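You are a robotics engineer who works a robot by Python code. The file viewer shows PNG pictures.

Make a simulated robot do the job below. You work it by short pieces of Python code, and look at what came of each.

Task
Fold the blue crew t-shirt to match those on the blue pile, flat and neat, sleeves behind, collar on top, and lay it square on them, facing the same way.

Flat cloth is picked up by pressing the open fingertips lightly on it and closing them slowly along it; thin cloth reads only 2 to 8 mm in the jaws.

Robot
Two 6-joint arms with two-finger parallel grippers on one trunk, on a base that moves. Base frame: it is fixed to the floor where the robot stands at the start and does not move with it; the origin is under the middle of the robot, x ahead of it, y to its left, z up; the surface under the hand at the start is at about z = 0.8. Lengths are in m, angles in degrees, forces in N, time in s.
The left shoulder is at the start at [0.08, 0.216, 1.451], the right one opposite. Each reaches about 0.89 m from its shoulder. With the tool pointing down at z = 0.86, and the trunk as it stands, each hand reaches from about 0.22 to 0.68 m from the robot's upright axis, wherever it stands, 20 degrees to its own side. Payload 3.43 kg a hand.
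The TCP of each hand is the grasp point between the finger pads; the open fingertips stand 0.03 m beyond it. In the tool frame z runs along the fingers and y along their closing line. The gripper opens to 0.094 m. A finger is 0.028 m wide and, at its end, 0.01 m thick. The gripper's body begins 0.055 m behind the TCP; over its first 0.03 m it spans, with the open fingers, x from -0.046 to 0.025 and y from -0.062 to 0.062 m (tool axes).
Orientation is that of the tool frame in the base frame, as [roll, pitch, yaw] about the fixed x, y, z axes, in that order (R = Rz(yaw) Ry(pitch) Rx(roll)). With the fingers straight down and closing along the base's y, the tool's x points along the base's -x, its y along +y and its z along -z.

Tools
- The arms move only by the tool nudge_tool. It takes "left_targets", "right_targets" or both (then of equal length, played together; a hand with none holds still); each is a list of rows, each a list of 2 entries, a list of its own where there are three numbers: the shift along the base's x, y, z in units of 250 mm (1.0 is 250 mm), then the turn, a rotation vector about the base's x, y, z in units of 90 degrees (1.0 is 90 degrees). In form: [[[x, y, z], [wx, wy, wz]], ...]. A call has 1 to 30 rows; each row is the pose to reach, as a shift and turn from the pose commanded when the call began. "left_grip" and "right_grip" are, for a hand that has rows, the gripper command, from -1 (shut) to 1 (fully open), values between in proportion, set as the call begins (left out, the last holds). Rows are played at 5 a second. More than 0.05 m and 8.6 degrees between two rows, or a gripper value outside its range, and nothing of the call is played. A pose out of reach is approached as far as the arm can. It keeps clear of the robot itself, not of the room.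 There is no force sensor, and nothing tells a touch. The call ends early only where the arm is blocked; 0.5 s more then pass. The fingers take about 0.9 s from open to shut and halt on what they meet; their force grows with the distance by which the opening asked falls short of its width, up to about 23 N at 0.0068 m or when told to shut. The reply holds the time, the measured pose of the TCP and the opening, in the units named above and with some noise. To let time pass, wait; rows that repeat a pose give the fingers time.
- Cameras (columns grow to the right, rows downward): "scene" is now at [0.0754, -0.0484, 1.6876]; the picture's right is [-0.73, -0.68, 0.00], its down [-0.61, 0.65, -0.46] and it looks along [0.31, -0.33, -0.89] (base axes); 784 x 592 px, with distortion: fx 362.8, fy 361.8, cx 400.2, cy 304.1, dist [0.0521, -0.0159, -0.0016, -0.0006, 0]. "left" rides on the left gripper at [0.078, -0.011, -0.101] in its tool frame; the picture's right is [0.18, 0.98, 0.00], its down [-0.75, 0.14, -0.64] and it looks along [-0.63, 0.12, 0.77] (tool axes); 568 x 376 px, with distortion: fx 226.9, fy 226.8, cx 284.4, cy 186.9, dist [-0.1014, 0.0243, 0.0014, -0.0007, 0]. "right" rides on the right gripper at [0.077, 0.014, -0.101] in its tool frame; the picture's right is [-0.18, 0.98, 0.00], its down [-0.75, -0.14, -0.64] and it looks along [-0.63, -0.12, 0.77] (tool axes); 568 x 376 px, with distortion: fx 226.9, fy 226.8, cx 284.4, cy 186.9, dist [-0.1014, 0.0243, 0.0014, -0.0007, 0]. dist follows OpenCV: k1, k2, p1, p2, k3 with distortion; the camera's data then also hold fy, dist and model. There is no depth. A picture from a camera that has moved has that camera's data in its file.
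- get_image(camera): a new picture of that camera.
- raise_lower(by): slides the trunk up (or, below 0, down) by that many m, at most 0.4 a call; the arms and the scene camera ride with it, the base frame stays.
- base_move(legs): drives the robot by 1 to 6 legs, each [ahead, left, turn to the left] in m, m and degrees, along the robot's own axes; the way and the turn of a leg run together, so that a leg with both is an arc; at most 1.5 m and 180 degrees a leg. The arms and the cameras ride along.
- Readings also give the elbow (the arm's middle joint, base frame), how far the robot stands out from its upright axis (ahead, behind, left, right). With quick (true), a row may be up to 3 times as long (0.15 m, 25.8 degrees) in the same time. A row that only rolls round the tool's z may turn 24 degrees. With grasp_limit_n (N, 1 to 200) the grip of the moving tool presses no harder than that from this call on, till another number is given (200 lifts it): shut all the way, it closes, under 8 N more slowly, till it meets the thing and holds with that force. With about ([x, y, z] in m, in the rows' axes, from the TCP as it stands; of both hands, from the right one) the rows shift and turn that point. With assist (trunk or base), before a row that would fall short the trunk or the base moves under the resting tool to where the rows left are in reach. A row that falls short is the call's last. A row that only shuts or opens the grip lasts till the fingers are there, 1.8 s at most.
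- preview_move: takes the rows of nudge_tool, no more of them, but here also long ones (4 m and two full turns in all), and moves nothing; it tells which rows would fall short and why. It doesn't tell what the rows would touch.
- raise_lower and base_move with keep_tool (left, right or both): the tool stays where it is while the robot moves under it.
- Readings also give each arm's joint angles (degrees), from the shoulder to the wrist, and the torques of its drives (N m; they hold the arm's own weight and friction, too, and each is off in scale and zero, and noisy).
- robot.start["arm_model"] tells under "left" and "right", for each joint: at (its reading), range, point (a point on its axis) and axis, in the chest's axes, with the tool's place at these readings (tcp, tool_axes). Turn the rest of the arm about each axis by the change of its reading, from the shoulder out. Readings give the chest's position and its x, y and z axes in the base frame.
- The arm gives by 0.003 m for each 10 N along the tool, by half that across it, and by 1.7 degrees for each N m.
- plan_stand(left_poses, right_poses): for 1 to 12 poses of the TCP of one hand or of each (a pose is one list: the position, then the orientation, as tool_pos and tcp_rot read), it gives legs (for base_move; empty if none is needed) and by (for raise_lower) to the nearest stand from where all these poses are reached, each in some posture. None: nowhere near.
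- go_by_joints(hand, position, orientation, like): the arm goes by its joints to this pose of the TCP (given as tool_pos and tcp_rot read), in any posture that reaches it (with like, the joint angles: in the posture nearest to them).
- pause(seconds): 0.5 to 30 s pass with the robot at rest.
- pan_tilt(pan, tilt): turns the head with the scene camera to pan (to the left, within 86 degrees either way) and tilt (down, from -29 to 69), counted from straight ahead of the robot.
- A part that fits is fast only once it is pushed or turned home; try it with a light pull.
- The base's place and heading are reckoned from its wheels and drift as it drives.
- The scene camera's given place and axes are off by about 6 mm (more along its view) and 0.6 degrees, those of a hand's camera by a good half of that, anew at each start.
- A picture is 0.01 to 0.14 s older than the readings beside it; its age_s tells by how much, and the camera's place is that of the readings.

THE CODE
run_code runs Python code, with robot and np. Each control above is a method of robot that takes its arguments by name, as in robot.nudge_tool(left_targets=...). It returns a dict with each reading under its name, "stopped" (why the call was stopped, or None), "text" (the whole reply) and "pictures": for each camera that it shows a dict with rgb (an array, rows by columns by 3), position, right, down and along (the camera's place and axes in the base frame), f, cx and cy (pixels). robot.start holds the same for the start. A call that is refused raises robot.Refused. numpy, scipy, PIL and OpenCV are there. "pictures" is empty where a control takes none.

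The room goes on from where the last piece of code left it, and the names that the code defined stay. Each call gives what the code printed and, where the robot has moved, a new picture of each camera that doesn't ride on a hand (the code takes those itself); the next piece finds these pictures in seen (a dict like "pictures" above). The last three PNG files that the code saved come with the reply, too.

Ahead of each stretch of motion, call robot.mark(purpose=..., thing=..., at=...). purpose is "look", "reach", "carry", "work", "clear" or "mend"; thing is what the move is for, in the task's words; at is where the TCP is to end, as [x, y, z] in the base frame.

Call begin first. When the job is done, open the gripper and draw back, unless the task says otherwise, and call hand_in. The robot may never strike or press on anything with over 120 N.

Request:
begin()

```text
The code runs in /workdir/runs/start0.
clock: 0.0
left_tool_pos: [0.5175, -0.0217, 1.0119]
left_tcp_rot: [-179.9, 0.0, -179.9]
left_finger_gap: 0.094
left_joint angles: [-28.5, 25.2, 0.0, 85.8, 0.1, -110.9, 28.6]
left_joint torques: [-0.38, 19.21, 1.47, 3.99, 0.14, 0.01, 0.15]
left_elbow: [0.245, 0.126, 1.138]
right_tool_pos: [0.4595, -0.443, 1.0106]
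right_tcp_rot: [-180.0, 0.1, 180.0]
right_finger_gap: 0.094
right_joint angles: [30.9, 16.6, 0.0, 98.7, 0.0, -115.2, -30.9]
right_joint torques: [0.38, 16.45, -1.37, 7.32, -0.09, 0.28, -0.07]
right_elbow: [0.199, -0.287, 1.114]
trunk travel left (down, up): [-0.782, 0.058]
robot x, y, heading: [0.0002, 0.002, -0.0]
stands out: [0.57, 0.33, 0.31, 0.5]
chest position: [0.0003, -0.0001, 1.4504]
chest axes: [[1.0, 0.0, -0.0002], [0.0, 1.0, 0.0001], [0.0002, -0.0001, 1.0]]
head pan, tilt: [-47.0, 62.9]
at 0 s; pictures: scene
```

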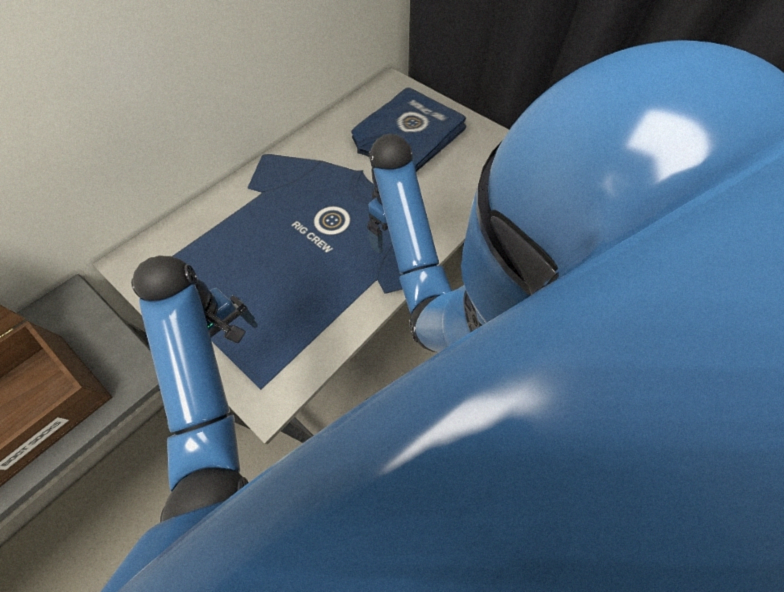

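```python
import numpy as np, cv2, json
from PIL import Image
print({k:(v if k not in('pictures',) else None) for k,v in robot.start.items()})
P={}
for c in ['scene','left','right']:
    r=robot.get_image(camera=c); p=r['pictures'][c]; P[c]=p
    print(c,{k:v for k,v in p.items() if k!='rgb'})
    Image.fromarray(p['rgb']).resize((p['rgb'].shape[1]*2,p['rgb'].shape[0]*2),Image.LANCZOS).save(c+'0.png')
```

```text
{'stopped': None, 'text': 'clock: 0.0\nleft_tool_pos: [0.5175, -0.0217, 1.0119]\nleft_tcp_rot: [-179.9, 0.0, -179.9]\nleft_finger_gap: 0.094\nleft_joint angles: [-28.5, 25.2, 0.0, 85.8, 0.1, -110.9, 28.6]\nleft_joint torques: [-0.38, 19.21, 1.47, 3.99, 0.14, 0.01, 0.15]\nleft_elbow: [0.245, 0.126, 1.138]\nright_tool_pos: [0.4595, -0.443, 1.0106]\nright_tcp_rot: [-180.0, 0.1, 180.0]\nright_finger_gap: 0.094\nright_joint angles: [30.9, 16.6, 0.0, 98.7, 0.0, -115.2, -30.9]\nright_joint torques: [0.38, 16.45, -1.37, 7.32, -0.09, 0.28, -0.07]\nright_elbow: [0.199, -0.287, 1.114]\ntrunk travel left (down, up): [-0.782, 0.058]\nrobot x, y, heading: [0.0002, 0.002, -0.0]\nstands out: [0.57, 0.33, 0.31, 0.5]\nchest position: [0.0003, -0.0001, 1.4504]\nchest axes: [[1.0, 0.0, -0.0002], [0.0, 1.0, 0.0001], [0.0002, -0.0001, 1.0]]\nhead pan, tilt: [-47.0, 62.9]', 'clock': 0.0, 'left_tool_pos': [0.5175, -0.0217, 1.0119], 'left_tcp_rot': [-179.9, 0.0, -179.9], 'left_finger_gap': 0.094, 'left_joint angles': [-28.5, 25.2, 0.0, 85.8, 0.1, -110.9, 28.6], 'left_joint torques': [-0.38, 19.21, 1.47, 3.99, 0.14, 0.01, 0.15], 'left_elbow': [0.245, 0.126, 1.138], 'right_tool_pos': [0.4595, -0.443, 1.0106], 'right_tcp_rot': [-180.0, 0.1, 180.0], 'right_finger_gap': 0.094, 'right_joint angles': [30.9, 16.6, 0.0, 98.7, 0.0, -115.2, -30.9], 'right_joint torques': [0.38, 16.45, -1.37, 7.32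, -0.09, 0.28, -0.07], 'right_elbow': [0.199, -0.287, 1.114], 'trunk travel left (down, up)': [-0.782, 0.058], 'robot x, y, heading': [0.0002, 0.002, -0.0], 'stands out': [0.57, 0.33, 0.31, 0.5], 'chest position': [0.0003, -0.0001, 1.4504], 'chest axes': [[1.0, 0.0, -0.0002], [0.0, 1.0, 0.0001], [0.0002, -0.0001, 1.0]], 'head pan, tilt': [-47.0, 62.9], 'pictures': None, 'arm_model': {'left': {'at': [-28.45, 25.16, 0.0, 85.78, 0.07, -110.9, 28.57], 'range': [[-107.0, 107.0], [-66.0, 124.0], [0.0, 0.0], [2.0, 147.0], [-164.0, 164.0], [-115.0, 115.0], [-172.0, 172.0]], 'point': [[0.0796, 0.2158, 0.1021], [0.0797, 0.2158, 0.0002], [0.1203, 0.1937, -0.0982], [0.2447, 0.1264, -0.3121], [0.3397, 0.0749, -0.3103], [0.517, -0.0212, -0.2331], [0.517, -0.0213, -0.3031]], 'axis': [[-0.0002, 0.0001, 1.0], [-0.4764, -0.8792, 0.0], [0.0, 0.0, 0.0], [-0.4764, -0.8792, 0.0], [-0.8211, 0.4449, -0.3576], [-0.4768, -0.879, 0.0011], [-0.0002, 0.0014, 1.0]], 'slides': [False, False, False, False, False, False, False], 'tcp': [0.5171, -0.0215, -0.4381], 'tool_axes': [[-1.0, -0.0017, -0.0002], [-0.0017, 1.0, -0.0014], [0.0002, -0.0014, -1.0]]}, 'right': {'at': [30.95, 16.57, 0.0, 98.72, 0.04, -115.16, -30.93], 'range': [[-107.0, 107.0], [-66.0, 124.0], [0.0, 0.0], [2.0, 147.0], [-164.0, 164.0], [-115.0, 115.0], [-172.0, 172.0]], 'point': [[0.0796, -0.2155, 0.1021], [0.0797, -0.2155, 0.0002], [0.1063, -0.2314, -0.104], [0.1988, -0.2869, -0.3366], [0.2912, -0.3423, -0.3266], [0.4586, -0.4427, -0.2343], [0.4588, -0.4427, -0.3043]], 'axis': [[0.0002, -0.0001, -1.0], [-0.5143, -0.8576, 0.0], [0.0, 0.0, 0.0], [-0.5143, -0.8576, 0.0], [0.7754, -0.465, 0.4273], [-0.514, -0.8578, -0.0006], [0.0024, -0.0007, -1.0]], 'slides': [False, False, False, False, False, False, False], 'tcp': [0.4591, -0.4428, -0.4393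], 'tool_axes': [[-1.0, 0.0001, -0.0024], [0.0001, 1.0, -0.0007], [0.0024, -0.0007, -1.0]]}}}
scene {'position': array([ 0.0754, -0.0484,  1.6876]), 'right': array([-7.315e-01, -6.818e-01,  1.000e-04]), 'down': array([-0.6069,  0.6511, -0.4558]), 'along': array([ 0.3107, -0.3335, -0.8901]), 'f': 362.8, 'cx': 400.2, 'cy': 304.1, 'fy': 361.8, 'dist': array([ 0.0521, -0.0159, -0.0016, -0.0006,  0.    ]), 'model': 'radial', 'age_s': 0.026}
left {'position': array([ 0.4383, -0.0331,  1.1127]), 'right': array([-0.1855,  0.9827,  0.0022]), 'down': array([0.7542, 0.1409, 0.6413]), 'along': array([ 0.6298,  0.1207, -0.7673]), 'f': 226.9, 'cx': 284.4, 'cy': 186.9, 'fy': 226.8, 'dist': array([-0.1014,  0.0243,  0.0014, -0.0007,  0.    ]), 'model': 'radial', 'age_s': 0.036}
right {'position': array([ 0.3811, -0.4301,  1.1107]), 'right': array([1.844e-01, 9.829e-01, 3.000e-04]), 'down': array([ 0.753 , -0.1414,  0.6427]), 'along': array([ 0.6317, -0.1184, -0.7662]), 'f': 226.9, 'cx': 284.4, 'cy': 186.9, 'fy': 226.8, 'dist': array([-0.1014,  0.0243,  0.0014, -0.0007,  0.    ]), 'model': 'radial', 'age_s': 0.027}
at 0 s; pictures: scene0.png, left0.png, right0.png
```

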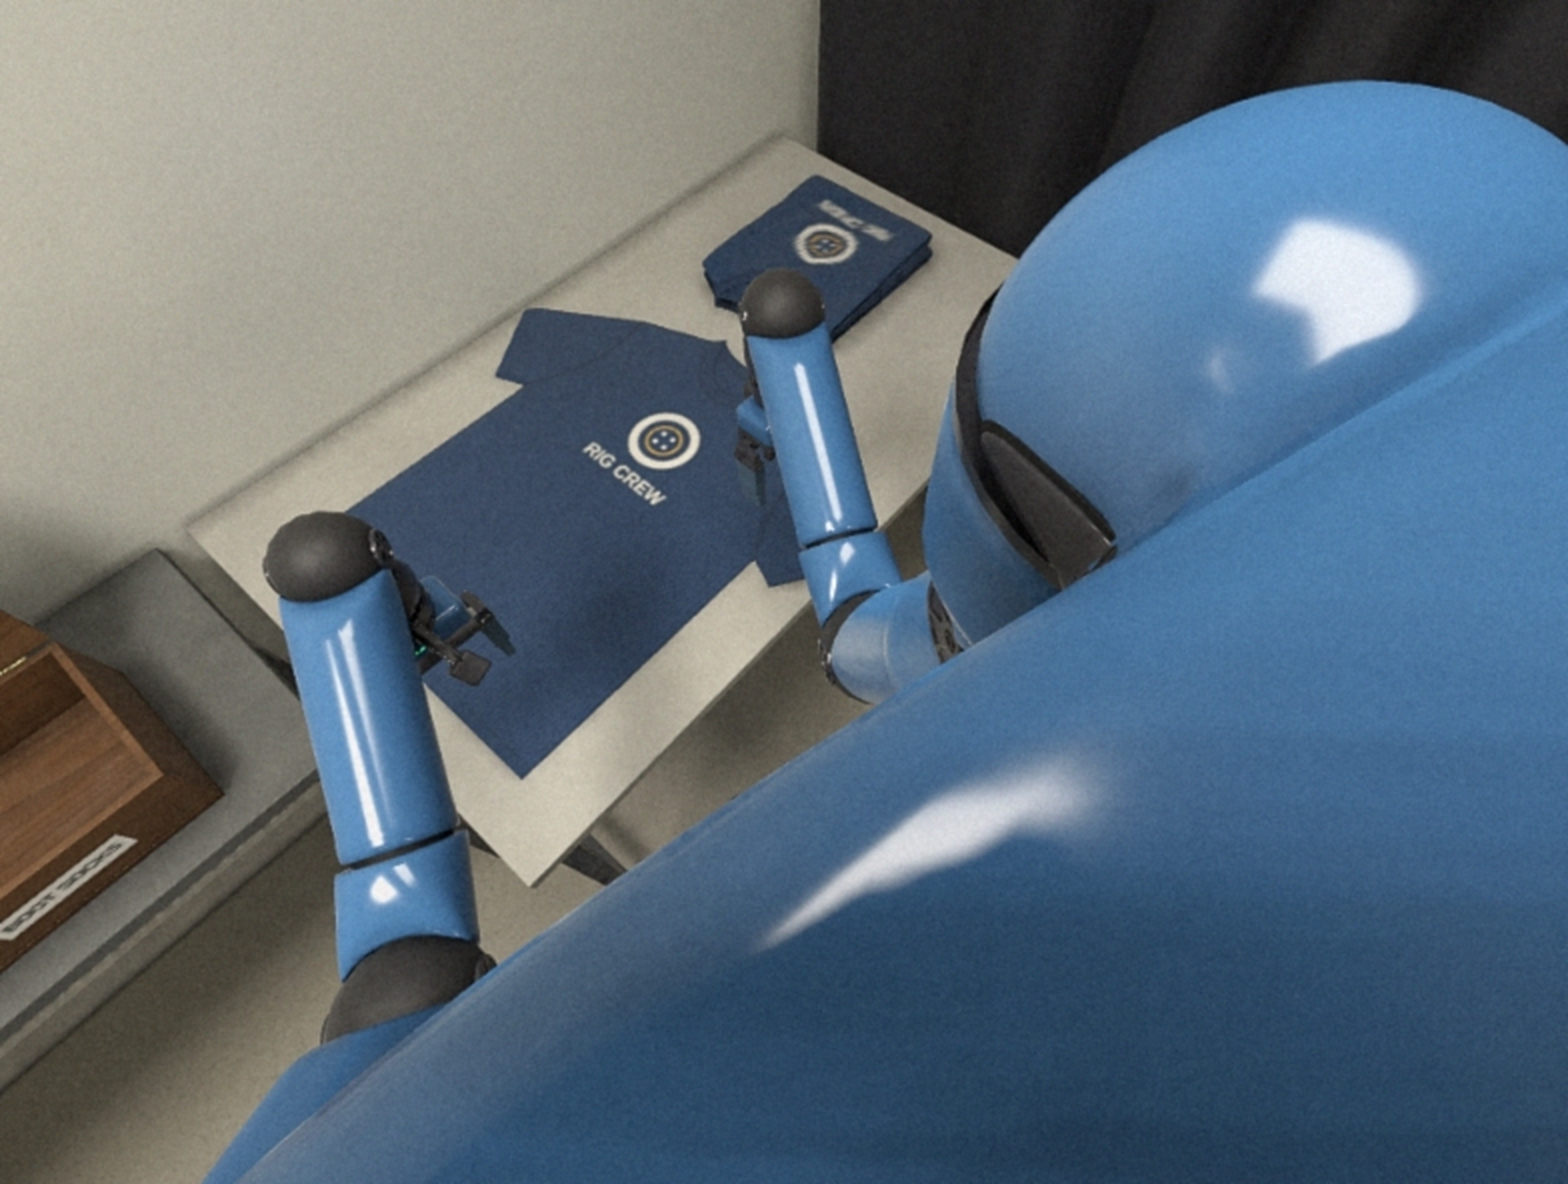

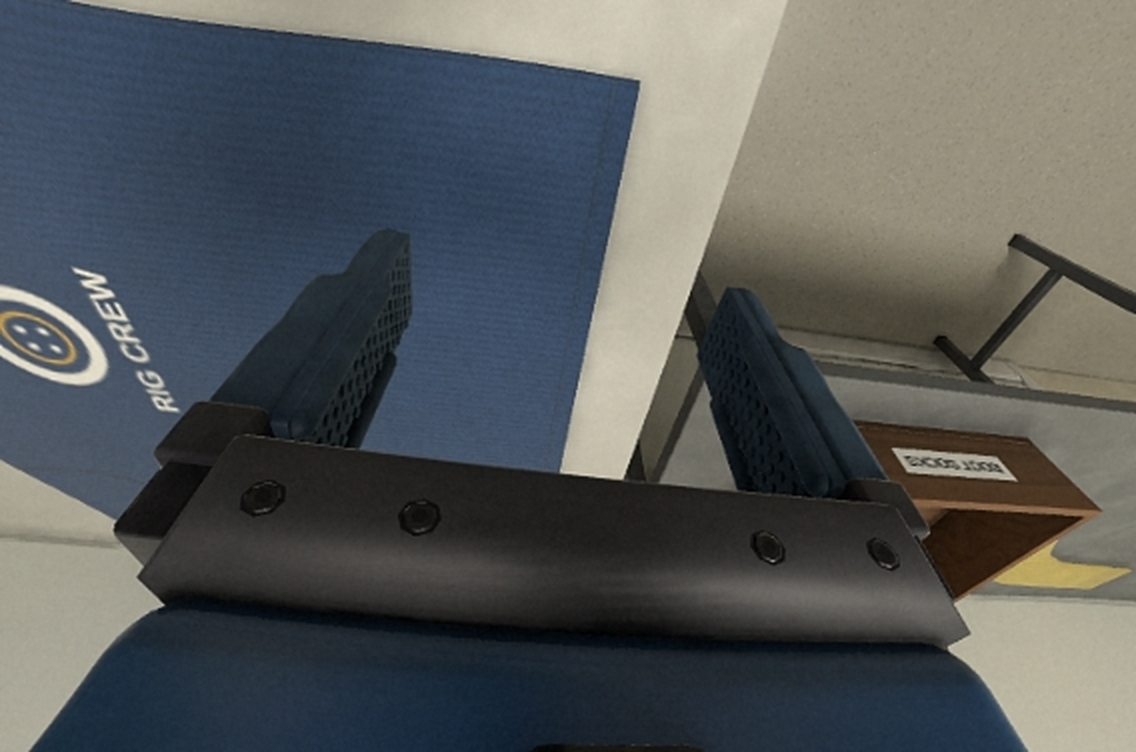

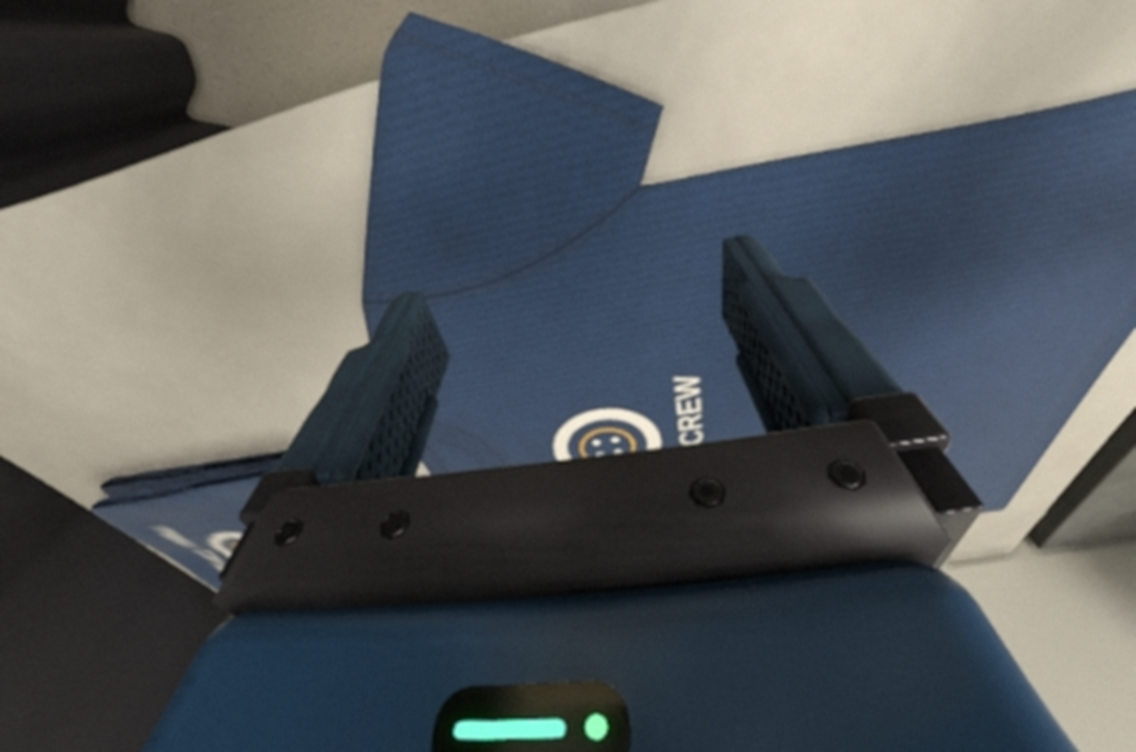

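```python
def proj(p,X):
    X=np.asarray(X,float); d=X-p['position']
    R=np.array([p['right'],p['down'],p['along']])
    c=d@R.T
    x=c[...,0]/c[...,2]; y=c[...,1]/c[...,2]
    k1,k2,p1,p2,k3=p['dist']; r2=x*x+y*y
    s=1+k1*r2+k2*r2**2+k3*r2**3
    xd=x*s+2*p1*x*y+p2*(r2+2*x*x); yd=y*s+p1*(r2+2*y*y)+2*p2*x*y
    u=p['f']*xd+p['cx']; v=p['fy']*yd+p['cy']
    bad=(c[...,2]<=0.01)|(r2>3.2)
    u=np.where(bad,-1e4,u); v=np.where(bad,-1e4,v)
    return np.stack([u,v],-1)
def ray(p,uv):
    K=np.array([[p['f'],0,p['cx']],[0,p['fy'],p['cy']],[0,0,1]])
    n=cv2.undistortPointsIter(np.array(uv,float).reshape(-1,1,2),K,np.array(p['dist'],float),None,None,(cv2.TERM_CRITERIA_COUNT|cv2.TERM_CRITERIA_EPS,100,1e-9)).reshape(-1,2)
    R=np.array([p['right'],p['down'],p['along']])
    d=np.c_[n,np.ones(len(n))]@R
    return d/np.linalg.norm(d,axis=1,keepdims=True)
def bp(p,uv,z=0.8):
    d=ray(p,uv); t=(z-p['position'][2])/d[:,2]
    return p['position']+d*t[:,None]
def tri(obs):
    A=np.zeros((3,3));b=np.zeros(3)
    for p,uv in obs:
        d=ray(p,[uv])[0]; M=np.eye(3)-np.outer(d,d); A+=M;b+=M@p['position']
    X=np.linalg.solve(A,b)
    return X,[np.round(proj(p,X)-uv,1) for p,uv in obs]
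def ortho(p,z=0.8,xr=(0.1,1.1),yr=(-1.3,0.3),res=0.001,grid=0.1,gain=1.0):
    # image: up=+x, left=+y
    xs=np.arange(xr[1],xr[0],-res); ys=np.arange(yr[1],yr[0],-res)
    Y,X=np.meshgrid(ys,xs)
    uv=proj(p,np.stack([X,Y,np.full_like(X,z)],-1)).astype(np.float32)
    im=cv2.remap(p['rgb'],uv[...,0],uv[...,1],cv2.INTER_CUBIC)
    if gain!=1: im=np.clip(255*(im/255.)**(1/gain),0,255).astype(np.uint8)
    im=np.ascontiguousarray(im)
    if grid:
        ov=im.copy()
        for x in np.arange(np.ceil(xr[0]/grid)*grid,xr[1],grid):
            r=int(round((xr[1]-x)/res)); cv2.line(ov,(0,r),(im.shape[1],r),(255,255,0),1); cv2.putText(im,'%.2f'%x,(2,r-2),0,0.45,(255,60,60),1);cv2.putText(ov,'%.2f'%x,(2,r-2),0,0.45,(255,60,60),1)
        for y in np.arange(np.ceil(yr[0]/grid)*grid,yr[1],grid):
            c=int(round((yr[1]-y)/res)); cv2.line(ov,(c,0),(c,im.shape[0]),(255,255,0),1); cv2.putText(im,'%.2f'%y,(c+2,12),0,0.45,(255,60,60),1);cv2.putText(ov,'%.2f'%y,(c+2,12),0,0.45,(255,60,60),1)
        im=cv2.addWeighted(im,0.7,ov,0.3,0)
    return im
def save(im,n): Image.fromarray(im).save(n)
for c in P: save(ortho(P[c]),'o_'+c+'.png')
# table height
print(tri([(P['scene'],(523/2,778/2)),(P['left'],(639/2,81/2))]))
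print(tri([(P['scene'],(755/2,561/2)),(P['right'],(641/2,185/2))]))
print(tri([(P['scene'],(770/2,586/2)),(P['right'],(662/2,105/2))]))
print(tri([(P['scene'],(664/2,440/2)),(P['right'],(607/2,444/2)),(P['left'],(38/2,338/2))]))
```

```text
(array([0.46020295, 0.01421326, 0.82677633]), [array([ 1.4, -0.7]), array([2.7, 1.4])])
(array([ 0.48908284, -0.3979342 ,  0.78572324]), [array([0.4, 0.2]), array([0.3, 0.9])])
(array([ 0.43932162, -0.38017227,  0.79529721]), [array([0.9, 0.4]), array([1.1, 2. ])])
(array([ 0.7289602 , -0.4525798 ,  0.81120861]), [array([ 2.1, -0.7]), array([1.9, 1.3]), array([ 3. , -0.2])])
at 0 s; pictures: o_scene.png, o_left.png, o_right.png
```

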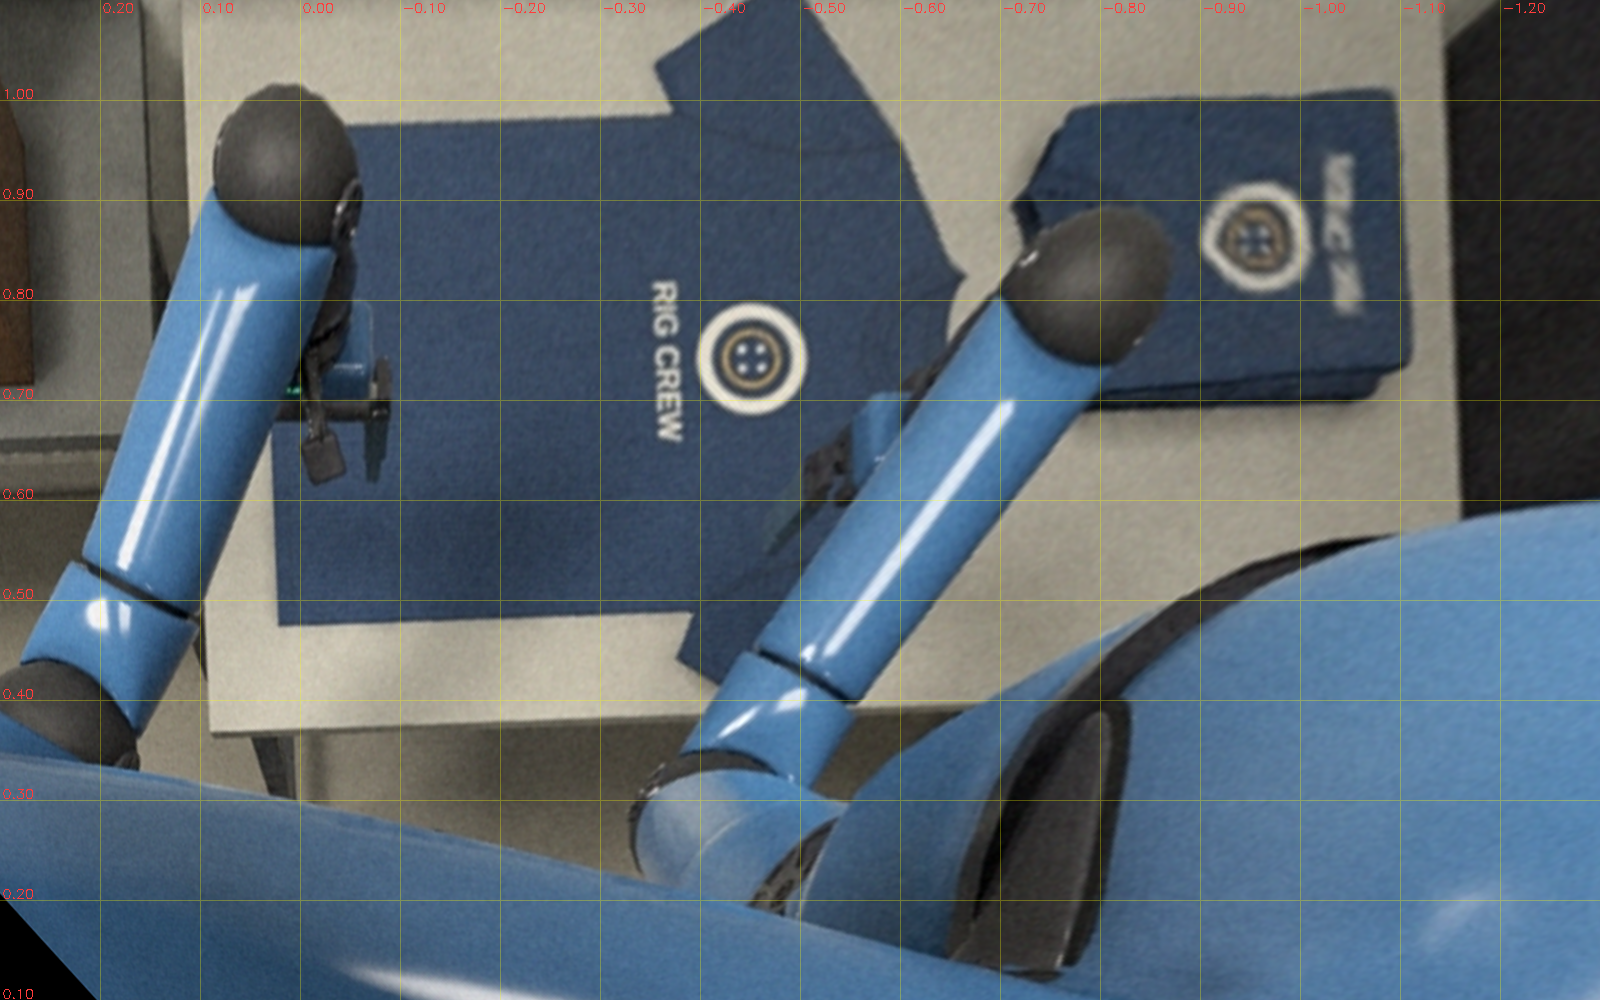

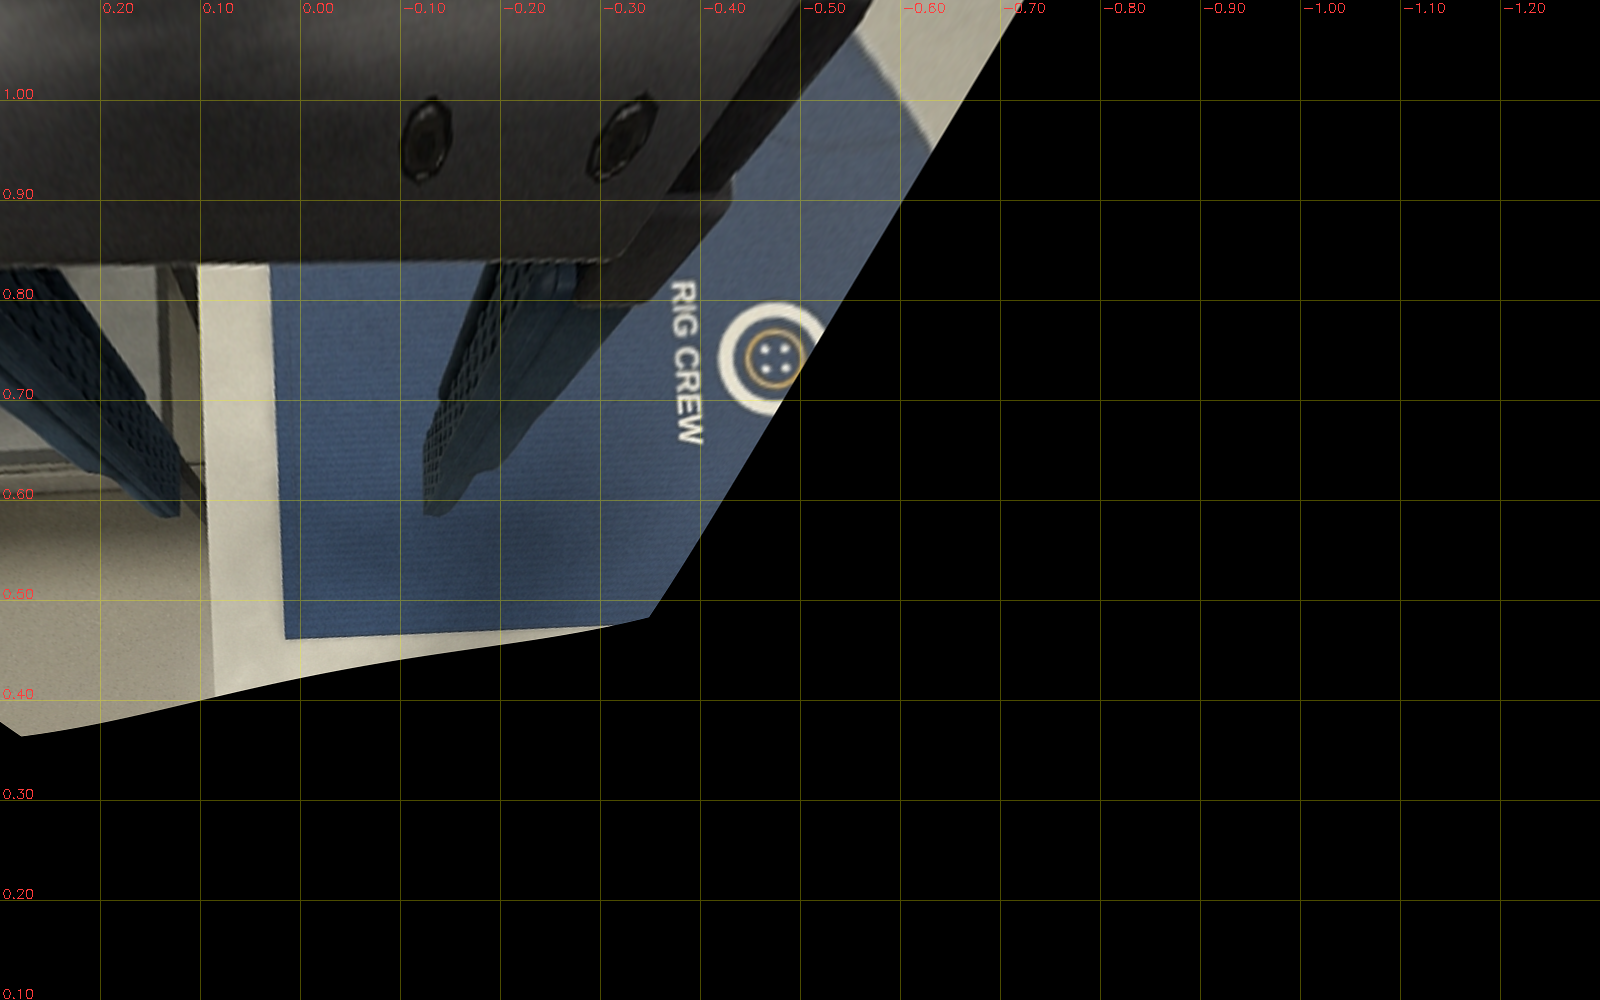

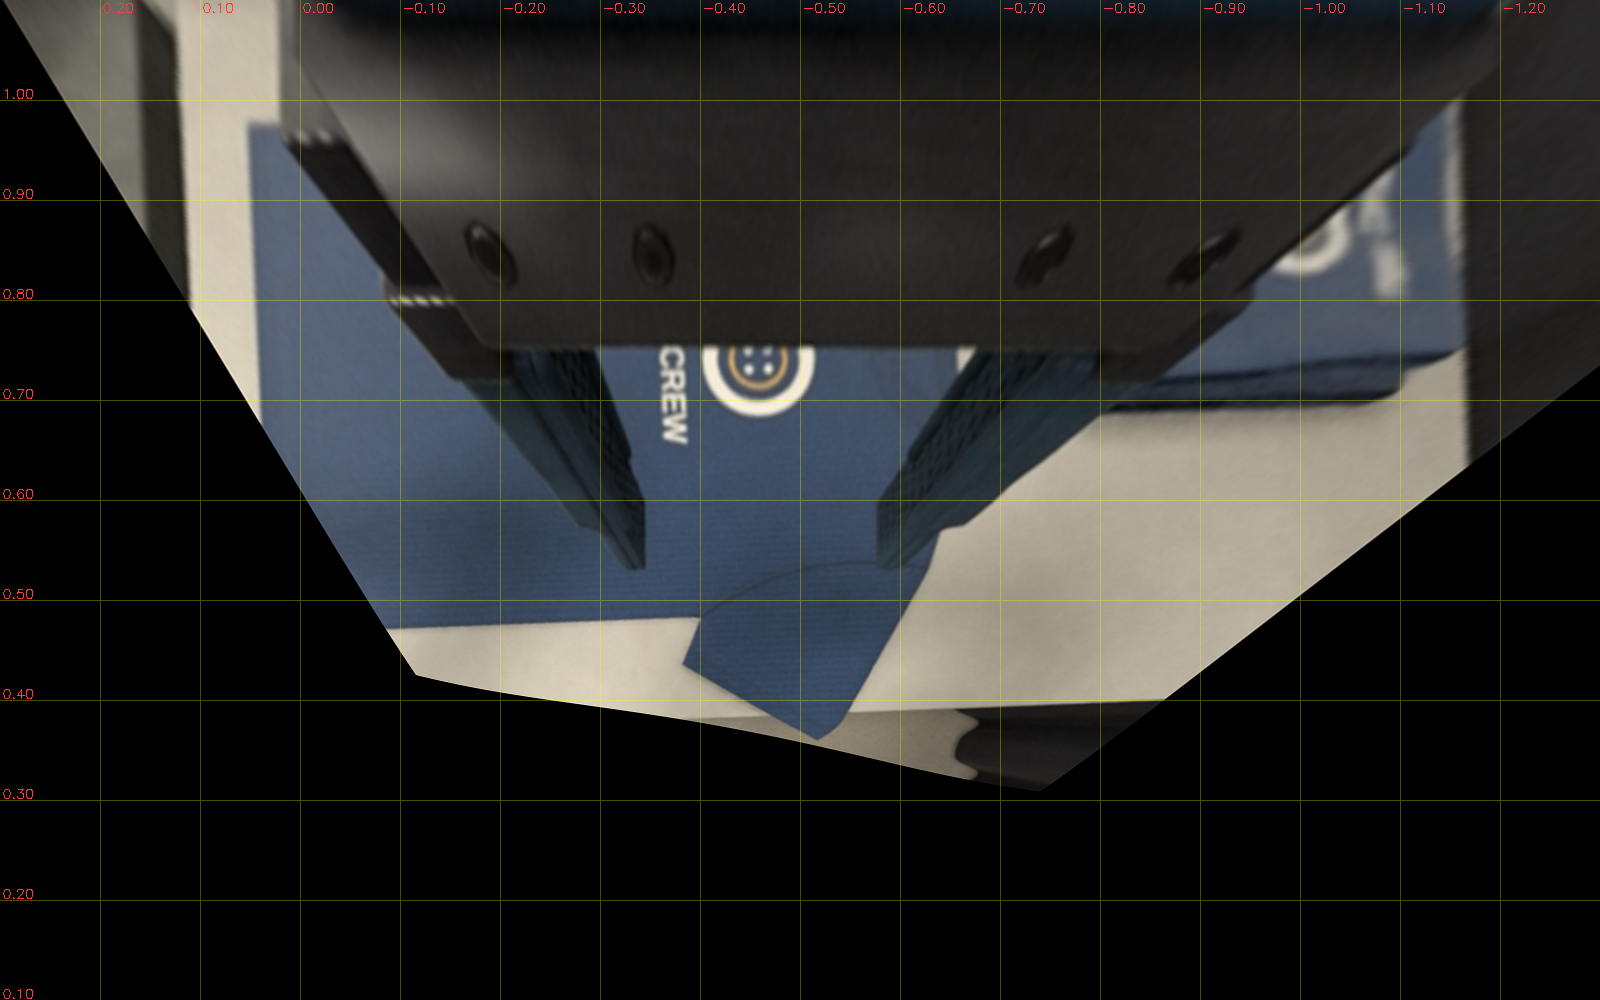

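```python
def avg_pic(c,n=6):
    ps=[robot.get_image(camera=c)['pictures'][c] for i in range(n)]
    p=dict(ps[-1]); p['rgb']=np.mean([q['rgb'].astype(np.float32) for q in ps],0).round().astype(np.uint8)
    for k in('position','right','down','along'): p[k]=np.mean([q[k] for q in ps],0)
    return p
def crop(p,box,s=4,gain=1.5):
    im=p['rgb'][box[1]:box[3],box[0]:box[2]]
    im=np.clip(255*(im/255.)**(1/gain),0,255).astype(np.uint8)
    return cv2.resize(im,None,fx=s,fy=s,interpolation=cv2.INTER_CUBIC)
P0={c:avg_pic(c) for c in ['scene','left','right']}
save(crop(P0['scene'],(330,70,490,200),8),'a.png')
save(crop(P0['right'],(30,190,260,310),6),'b.png')
save(ortho(P0['scene'],z=0.811,xr=(0.3,1.3),yr=(-1.25,0.25),gain=1.5),'c.png')
```

```text
at 0 s; pictures: a.png, b.png, c.png
```

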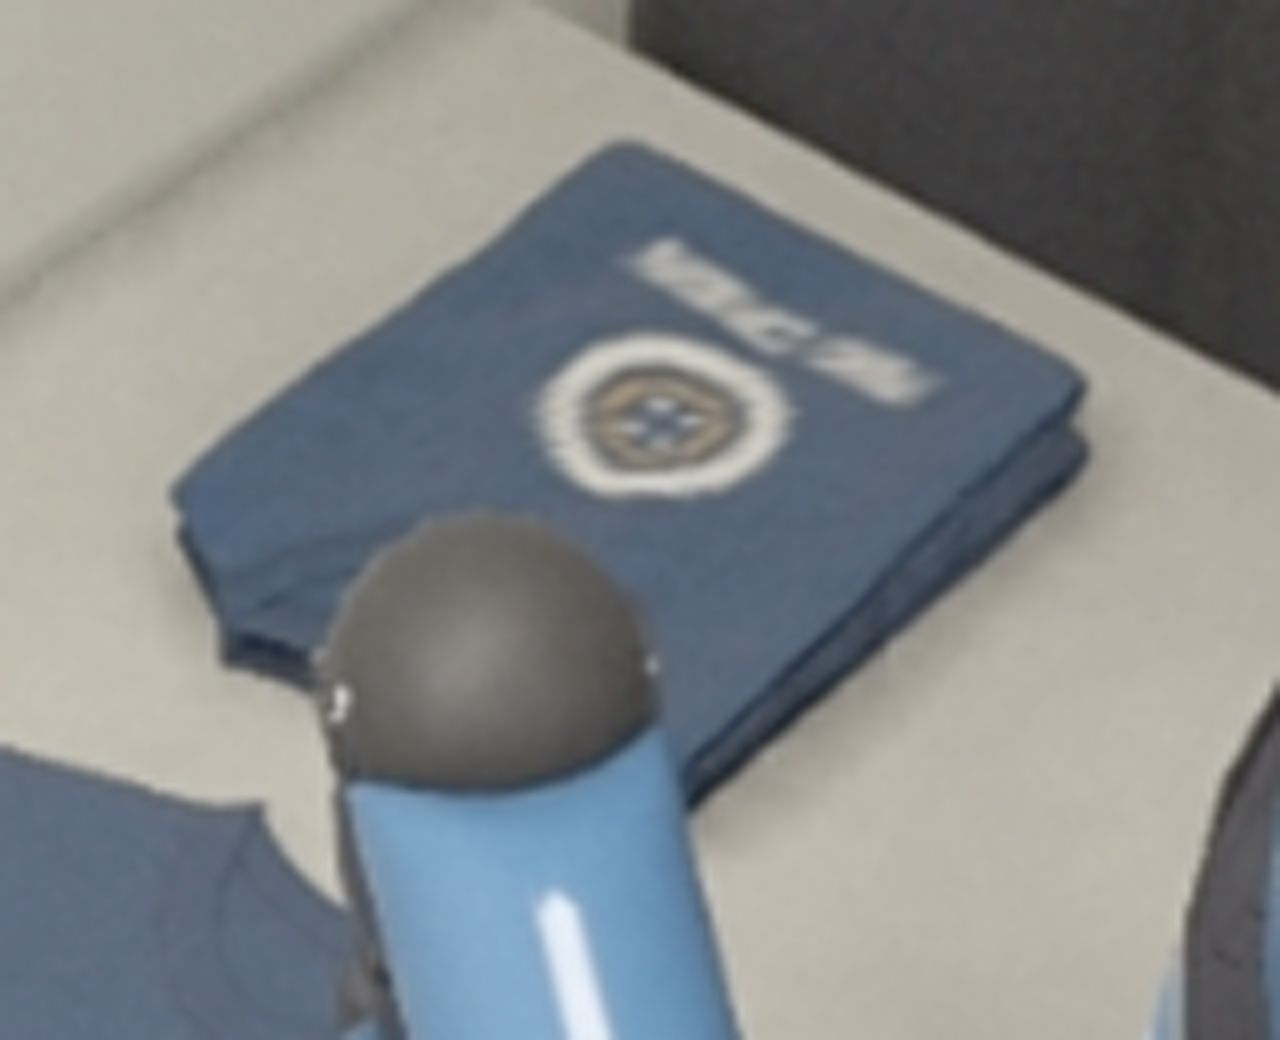

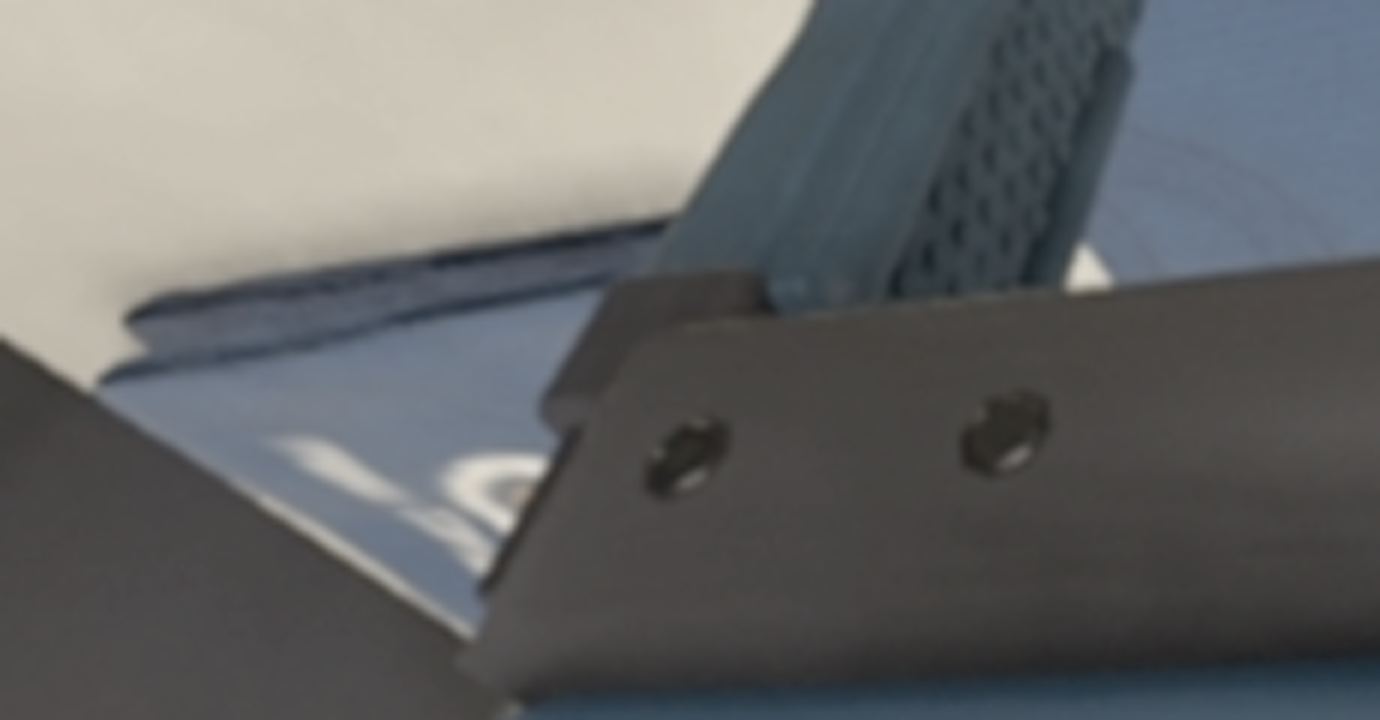

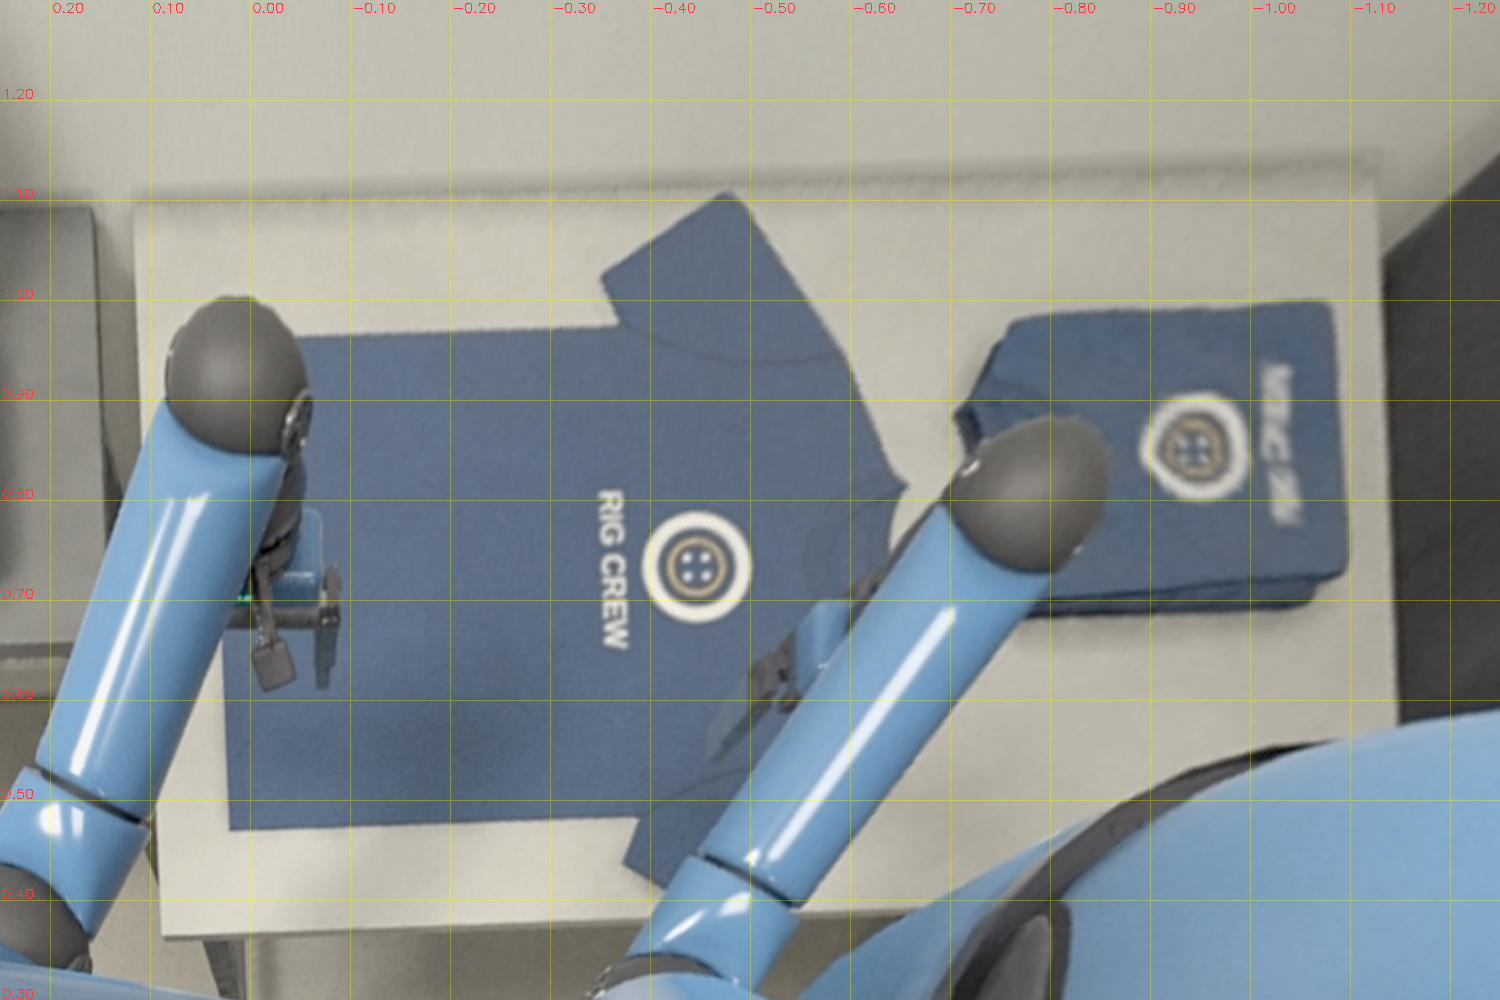

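```python
from scipy.spatial.transform import Rotation as Rot
from scipy.optimize import least_squares
AM=robot.start['arm_model']
def fk(h,q,full=False):
    m=AM[h]; R=np.eye(3); t=np.zeros(3); pts=[]
    for i in range(7):
        p=np.array(m['point'][i]); pts.append(R@p+t)
        if i==2: continue
        a=np.array(m['axis'][i]); a=a/np.linalg.norm(a)
        Ri=Rot.from_rotvec(a*np.radians(q[i]-m['at'][i])).as_matrix()
        t=t+R@(p-Ri@p); R=R@Ri
    pos=R@np.array(m['tcp'])+t; Rt=R@np.array(m['tool_axes']).T
    return (pos,Rt,np.array(pts)) if full else (pos,Rt)
idx=[0,1,3,4,5,6]
def ik(h,pos,R,chest,q0=None):
    # chest=(x,y,z,heading deg)
    Rc=Rot.from_euler('z',chest[3],degrees=True).as_matrix()
    pl=Rc.T@(np.array(pos)-np.array(chest[:3])); Rl=Rc.T@R
    m=AM[h]; lo=np.array(m['range'])[idx,0]; hi=np.array(m['range'])[idx,1]
    q0=np.array(m['at'] if q0 is None else q0,float)
    def f(x):
        q=np.zeros(7); q[idx]=x; p,Rt=fk(h,q)
        return np.r_[(p-pl)*1000,Rot.from_matrix(Rt@Rl.T).as_rotvec()*200]
    s=least_squares(f,np.clip(q0[idx],lo+1e-3,hi-1e-3),bounds=(lo,hi),max_nfev=60)
    q=np.zeros(7); q[idx]=s.x
    return q,np.linalg.norm(s.fun)
R0=np.diag([-1.,1,-1])
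def RT(yaw=0,tilt=0,tdir=0):
    # yaw about z of the default tool; then lean fingers by tilt toward azimuth tdir
    ax=np.array([np.sin(np.radians(tdir)),-np.cos(np.radians(tdir)),0])
    return Rot.from_rotvec(ax*np.radians(tilt)).as_matrix()@Rot.from_euler('z',yaw,degrees=True).as_matrix()@R0
print(RT(0,30,0)[:,2])
p,R,pts=fk('left',AM['left']['at'],True); print(np.linalg.norm(pts[3]-pts[1]),np.linalg.norm(pts[5]-pts[3]),np.linalg.norm(p-pts[5]))
for cz in (1.45,1.35,1.25):
    for x in (0.6,0.7,0.75,0.8,0.85):
        out=[]
        for tilt in (0,20,40):
            q,e=ik('left',[x,0.32,0.84],RT(-90,tilt,0),(0,0,cz,0)); out.append((round(e),q[[1,3,5]].round().tolist()))
        print(cz,x,out)
import inspect
print([a for a in dir(robot) if not a.startswith('_')])
print(robot.plan_stand(left_poses=[[0.95,-0.70,0.88,180,0,180]],right_poses=[[0.70,-0.70,0.88,180,0,180]]))
```

```text
[ 0.5        0.        -0.8660254]
0.36434688141934185 0.31964675815656257 0.20500024390229393
1.45 0.6 [(0, [35.0, 38.0, -73.0]), (0, [19.0, 61.0, -61.0]), (0, [10.0, 68.0, -40.0])]
1.45 0.7 [(50, [50.0, 12.0, -54.0]), (13, [47.0, 12.0, -38.0]), (0, [33.0, 32.0, -26.0])]
1.45 0.75 [(83, [51.0, 12.0, -50.0]), (48, [48.0, 12.0, -35.0]), (27, [44.0, 12.0, -17.0])]
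1.45 0.8 [(118, [52.0, 12.0, -46.0]), (84, [50.0, 12.0, -32.0]), (65, [46.0, 12.0, -17.0])]
1.45 0.85 [(153, [53.0, 12.0, -43.0]), (122, [51.0, 12.0, -30.0]), (103, [48.0, 12.0, -16.0])]
1.35 0.6 [(0, [30.0, 66.0, -95.0]), (0, [17.0, 83.0, -80.0]), (0, [7.0, 90.0, -58.0])]
1.35 0.7 [(11, [58.0, 12.0, -68.0]), (0, [36.0, 52.0, -69.0]), (0, [24.0, 66.0, -51.0])]
1.35 0.75 [(45, [59.0, 12.0, -63.0]), (2, [57.0, 12.0, -49.0]), (0, [35.0, 48.0, -44.0])]
1.35 0.8 [(79, [59.0, 12.0, -58.0]), (39, [57.0, 12.0, -44.0]), (10, [53.0, 12.0, -26.0])]
1.35 0.85 [(115, [60.0, 12.0, -53.0]), (77, [58.0, 12.0, -40.0]), (50, [54.0, 12.0, -24.0])]
1.25 0.6 [(0, [32.0, 80.0, -112.0]), (0, [20.0, 96.0, -97.0]), (0, [10.0, 105.0, -76.0])]
1.25 0.7 [(0, [52.0, 42.0, -94.0]), (0, [36.0, 70.0, -86.0]), (0, [25.0, 83.0, -68.0])]
1.25 0.75 [(18, [67.0, 12.0, -76.0]), (0, [47.0, 50.0, -78.0]), (0, [33.0, 69.0, -63.0])]
1.25 0.8 [(52, [67.0, 12.0, -70.0]), (7, [66.0, 12.0, -57.0]), (0, [44.0, 49.0, -54.0])]
1.25 0.85 [(88, [68.0, 12.0, -64.0]), (45, [66.0, 12.0, -51.0]), (10, [62.0, 12.0, -35.0])]
['Refused', 'start']
{'stopped': None, 'text': 'legs: [[0.225, -0.45, 0.0], [0.0, 0.0, -60.0]]\nby: -0.2', 'legs': [[0.225, -0.45, 0.0], [0.0, 0.0, -60.0]], 'by': -0.2, 'pictures': {}}
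at 0 s; pictures: scene
```

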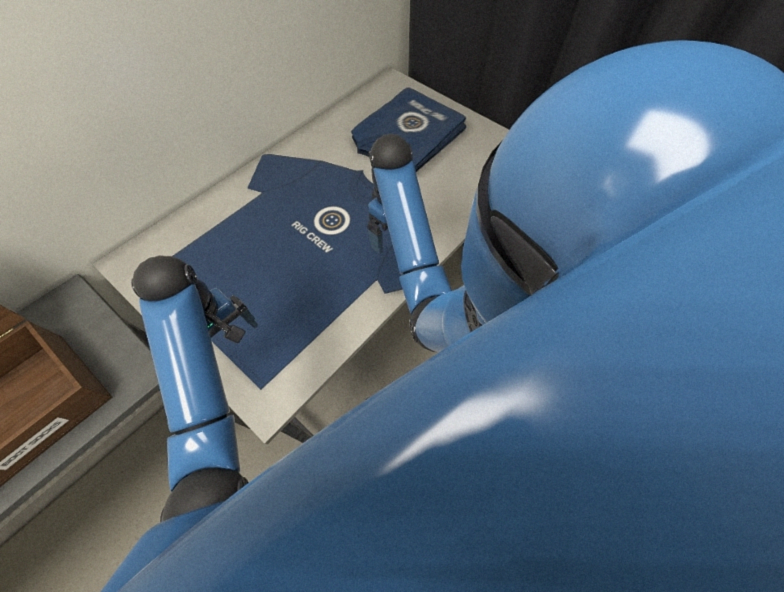

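```python
def show(r):
    print({k:r[k] for k in r if k not in('text','pictures','chest axes')})
robot.mark(purpose="reach",thing="blue crew t-shirt",at=[0.52,-0.33,1.01])
r=robot.base_move(legs=[[0.0,-0.31,0]]); show(r)
r=robot.pan_tilt(pan=-8,tilt=52); show(r)
LAST=r
```

```text
{'stopped': None, 'clock': 2.9, 'left_tool_pos': [0.5175, -0.3307, 1.0118], 'left_tcp_rot': [180.0, 0.0, -179.8], 'left_finger_gap': 0.094, 'left_joint angles': [-28.5, 25.2, 0.0, 85.8, 0.1, -110.9, 28.6], 'left_joint torques': [-0.56, 19.25, 1.37, 3.87, 0.05, -0.01, 0.19], 'left_elbow': [0.245, -0.182, 1.138], 'right_tool_pos': [0.4601, -0.7522, 1.0101], 'right_tcp_rot': [-180.0, 0.1, -179.9], 'right_finger_gap': 0.094, 'right_joint angles': [30.9, 16.6, 0.0, 98.7, 0.0, -115.2, -30.9], 'right_joint torques': [0.44, 16.26, -1.32, 7.29, -0.03, 0.27, -0.08], 'right_elbow': [0.199, -0.595, 1.114], 'trunk travel left (down, up)': [-0.782, 0.058], 'robot x, y, heading': [-0.0036, -0.3074, -0.1], 'stands out': [0.57, 0.33, 0.33, 0.51], 'chest position': [0.0003, -0.3103, 1.4504], 'head pan, tilt': [-47.0, 62.9]}
{'stopped': None, 'clock': 4.4, 'left_tool_pos': [0.5176, -0.3295, 1.0119], 'left_tcp_rot': [-179.9, 0.0, -179.8], 'left_finger_gap': 0.094, 'left_joint angles': [-28.5, 25.2, 0.0, 85.8, 0.1, -110.9, 28.6], 'left_joint torques': [-0.4, 19.21, 1.36, 3.89, 0.13, 0.02, 0.17], 'left_elbow': [0.245, -0.182, 1.138], 'right_tool_pos': [0.4602, -0.7509, 1.0106], 'right_tcp_rot': [-180.0, 0.1, -179.9], 'right_finger_gap': 0.094, 'right_joint angles': [31.0, 16.6, 0.0, 98.7, 0.0, -115.2, -30.9], 'right_joint torques': [0.49, 16.44, -1.25, 7.38, -0.07, 0.27, -0.05], 'right_elbow': [0.199, -0.595, 1.114], 'trunk travel left (down, up)': [-0.782, 0.058], 'robot x, y, heading': [-0.0036, -0.3072, -0.1],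 'stands out': [0.57, 0.33, 0.33, 0.5], 'chest position': [0.0003, -0.3087, 1.4504], 'head pan, tilt': [-8.0, 52.1]}
at 4 s; pictures: scene
```

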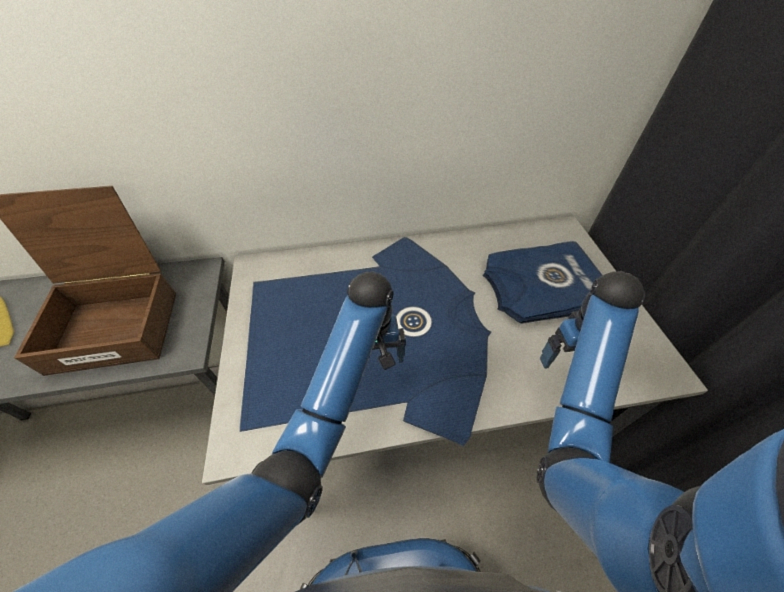

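```python
P1={c:avg_pic(c) for c in ['scene','left','right']}
print({k:v for k,v in P1['scene'].items() if k!='rgb'})
save(ortho(P1['scene'],z=0.811,xr=(0.2,1.2),yr=(-1.25,0.25),gain=1.5),'c.png')
save(crop(P1['left'],(0,0,568,376),2,1.4),'a.png')
save(crop(P1['right'],(0,0,568,376),2,1.4),'b.png')
```

```text
{'position': array([ 0.1083, -0.3195,  1.7012]), 'right': array([-1.377e-01, -9.905e-01, -1.000e-04]), 'down': array([-0.7816,  0.1087, -0.6143]), 'along': array([ 0.6084, -0.0845, -0.7891]), 'f': 362.8, 'cx': 400.2, 'cy': 304.1, 'fy': 361.8, 'dist': array([ 0.0521, -0.0159, -0.0016, -0.0006,  0.    ]), 'model': 'radial', 'age_s': 0.043}
at 4 s; pictures: c.png, a.png, b.png
```

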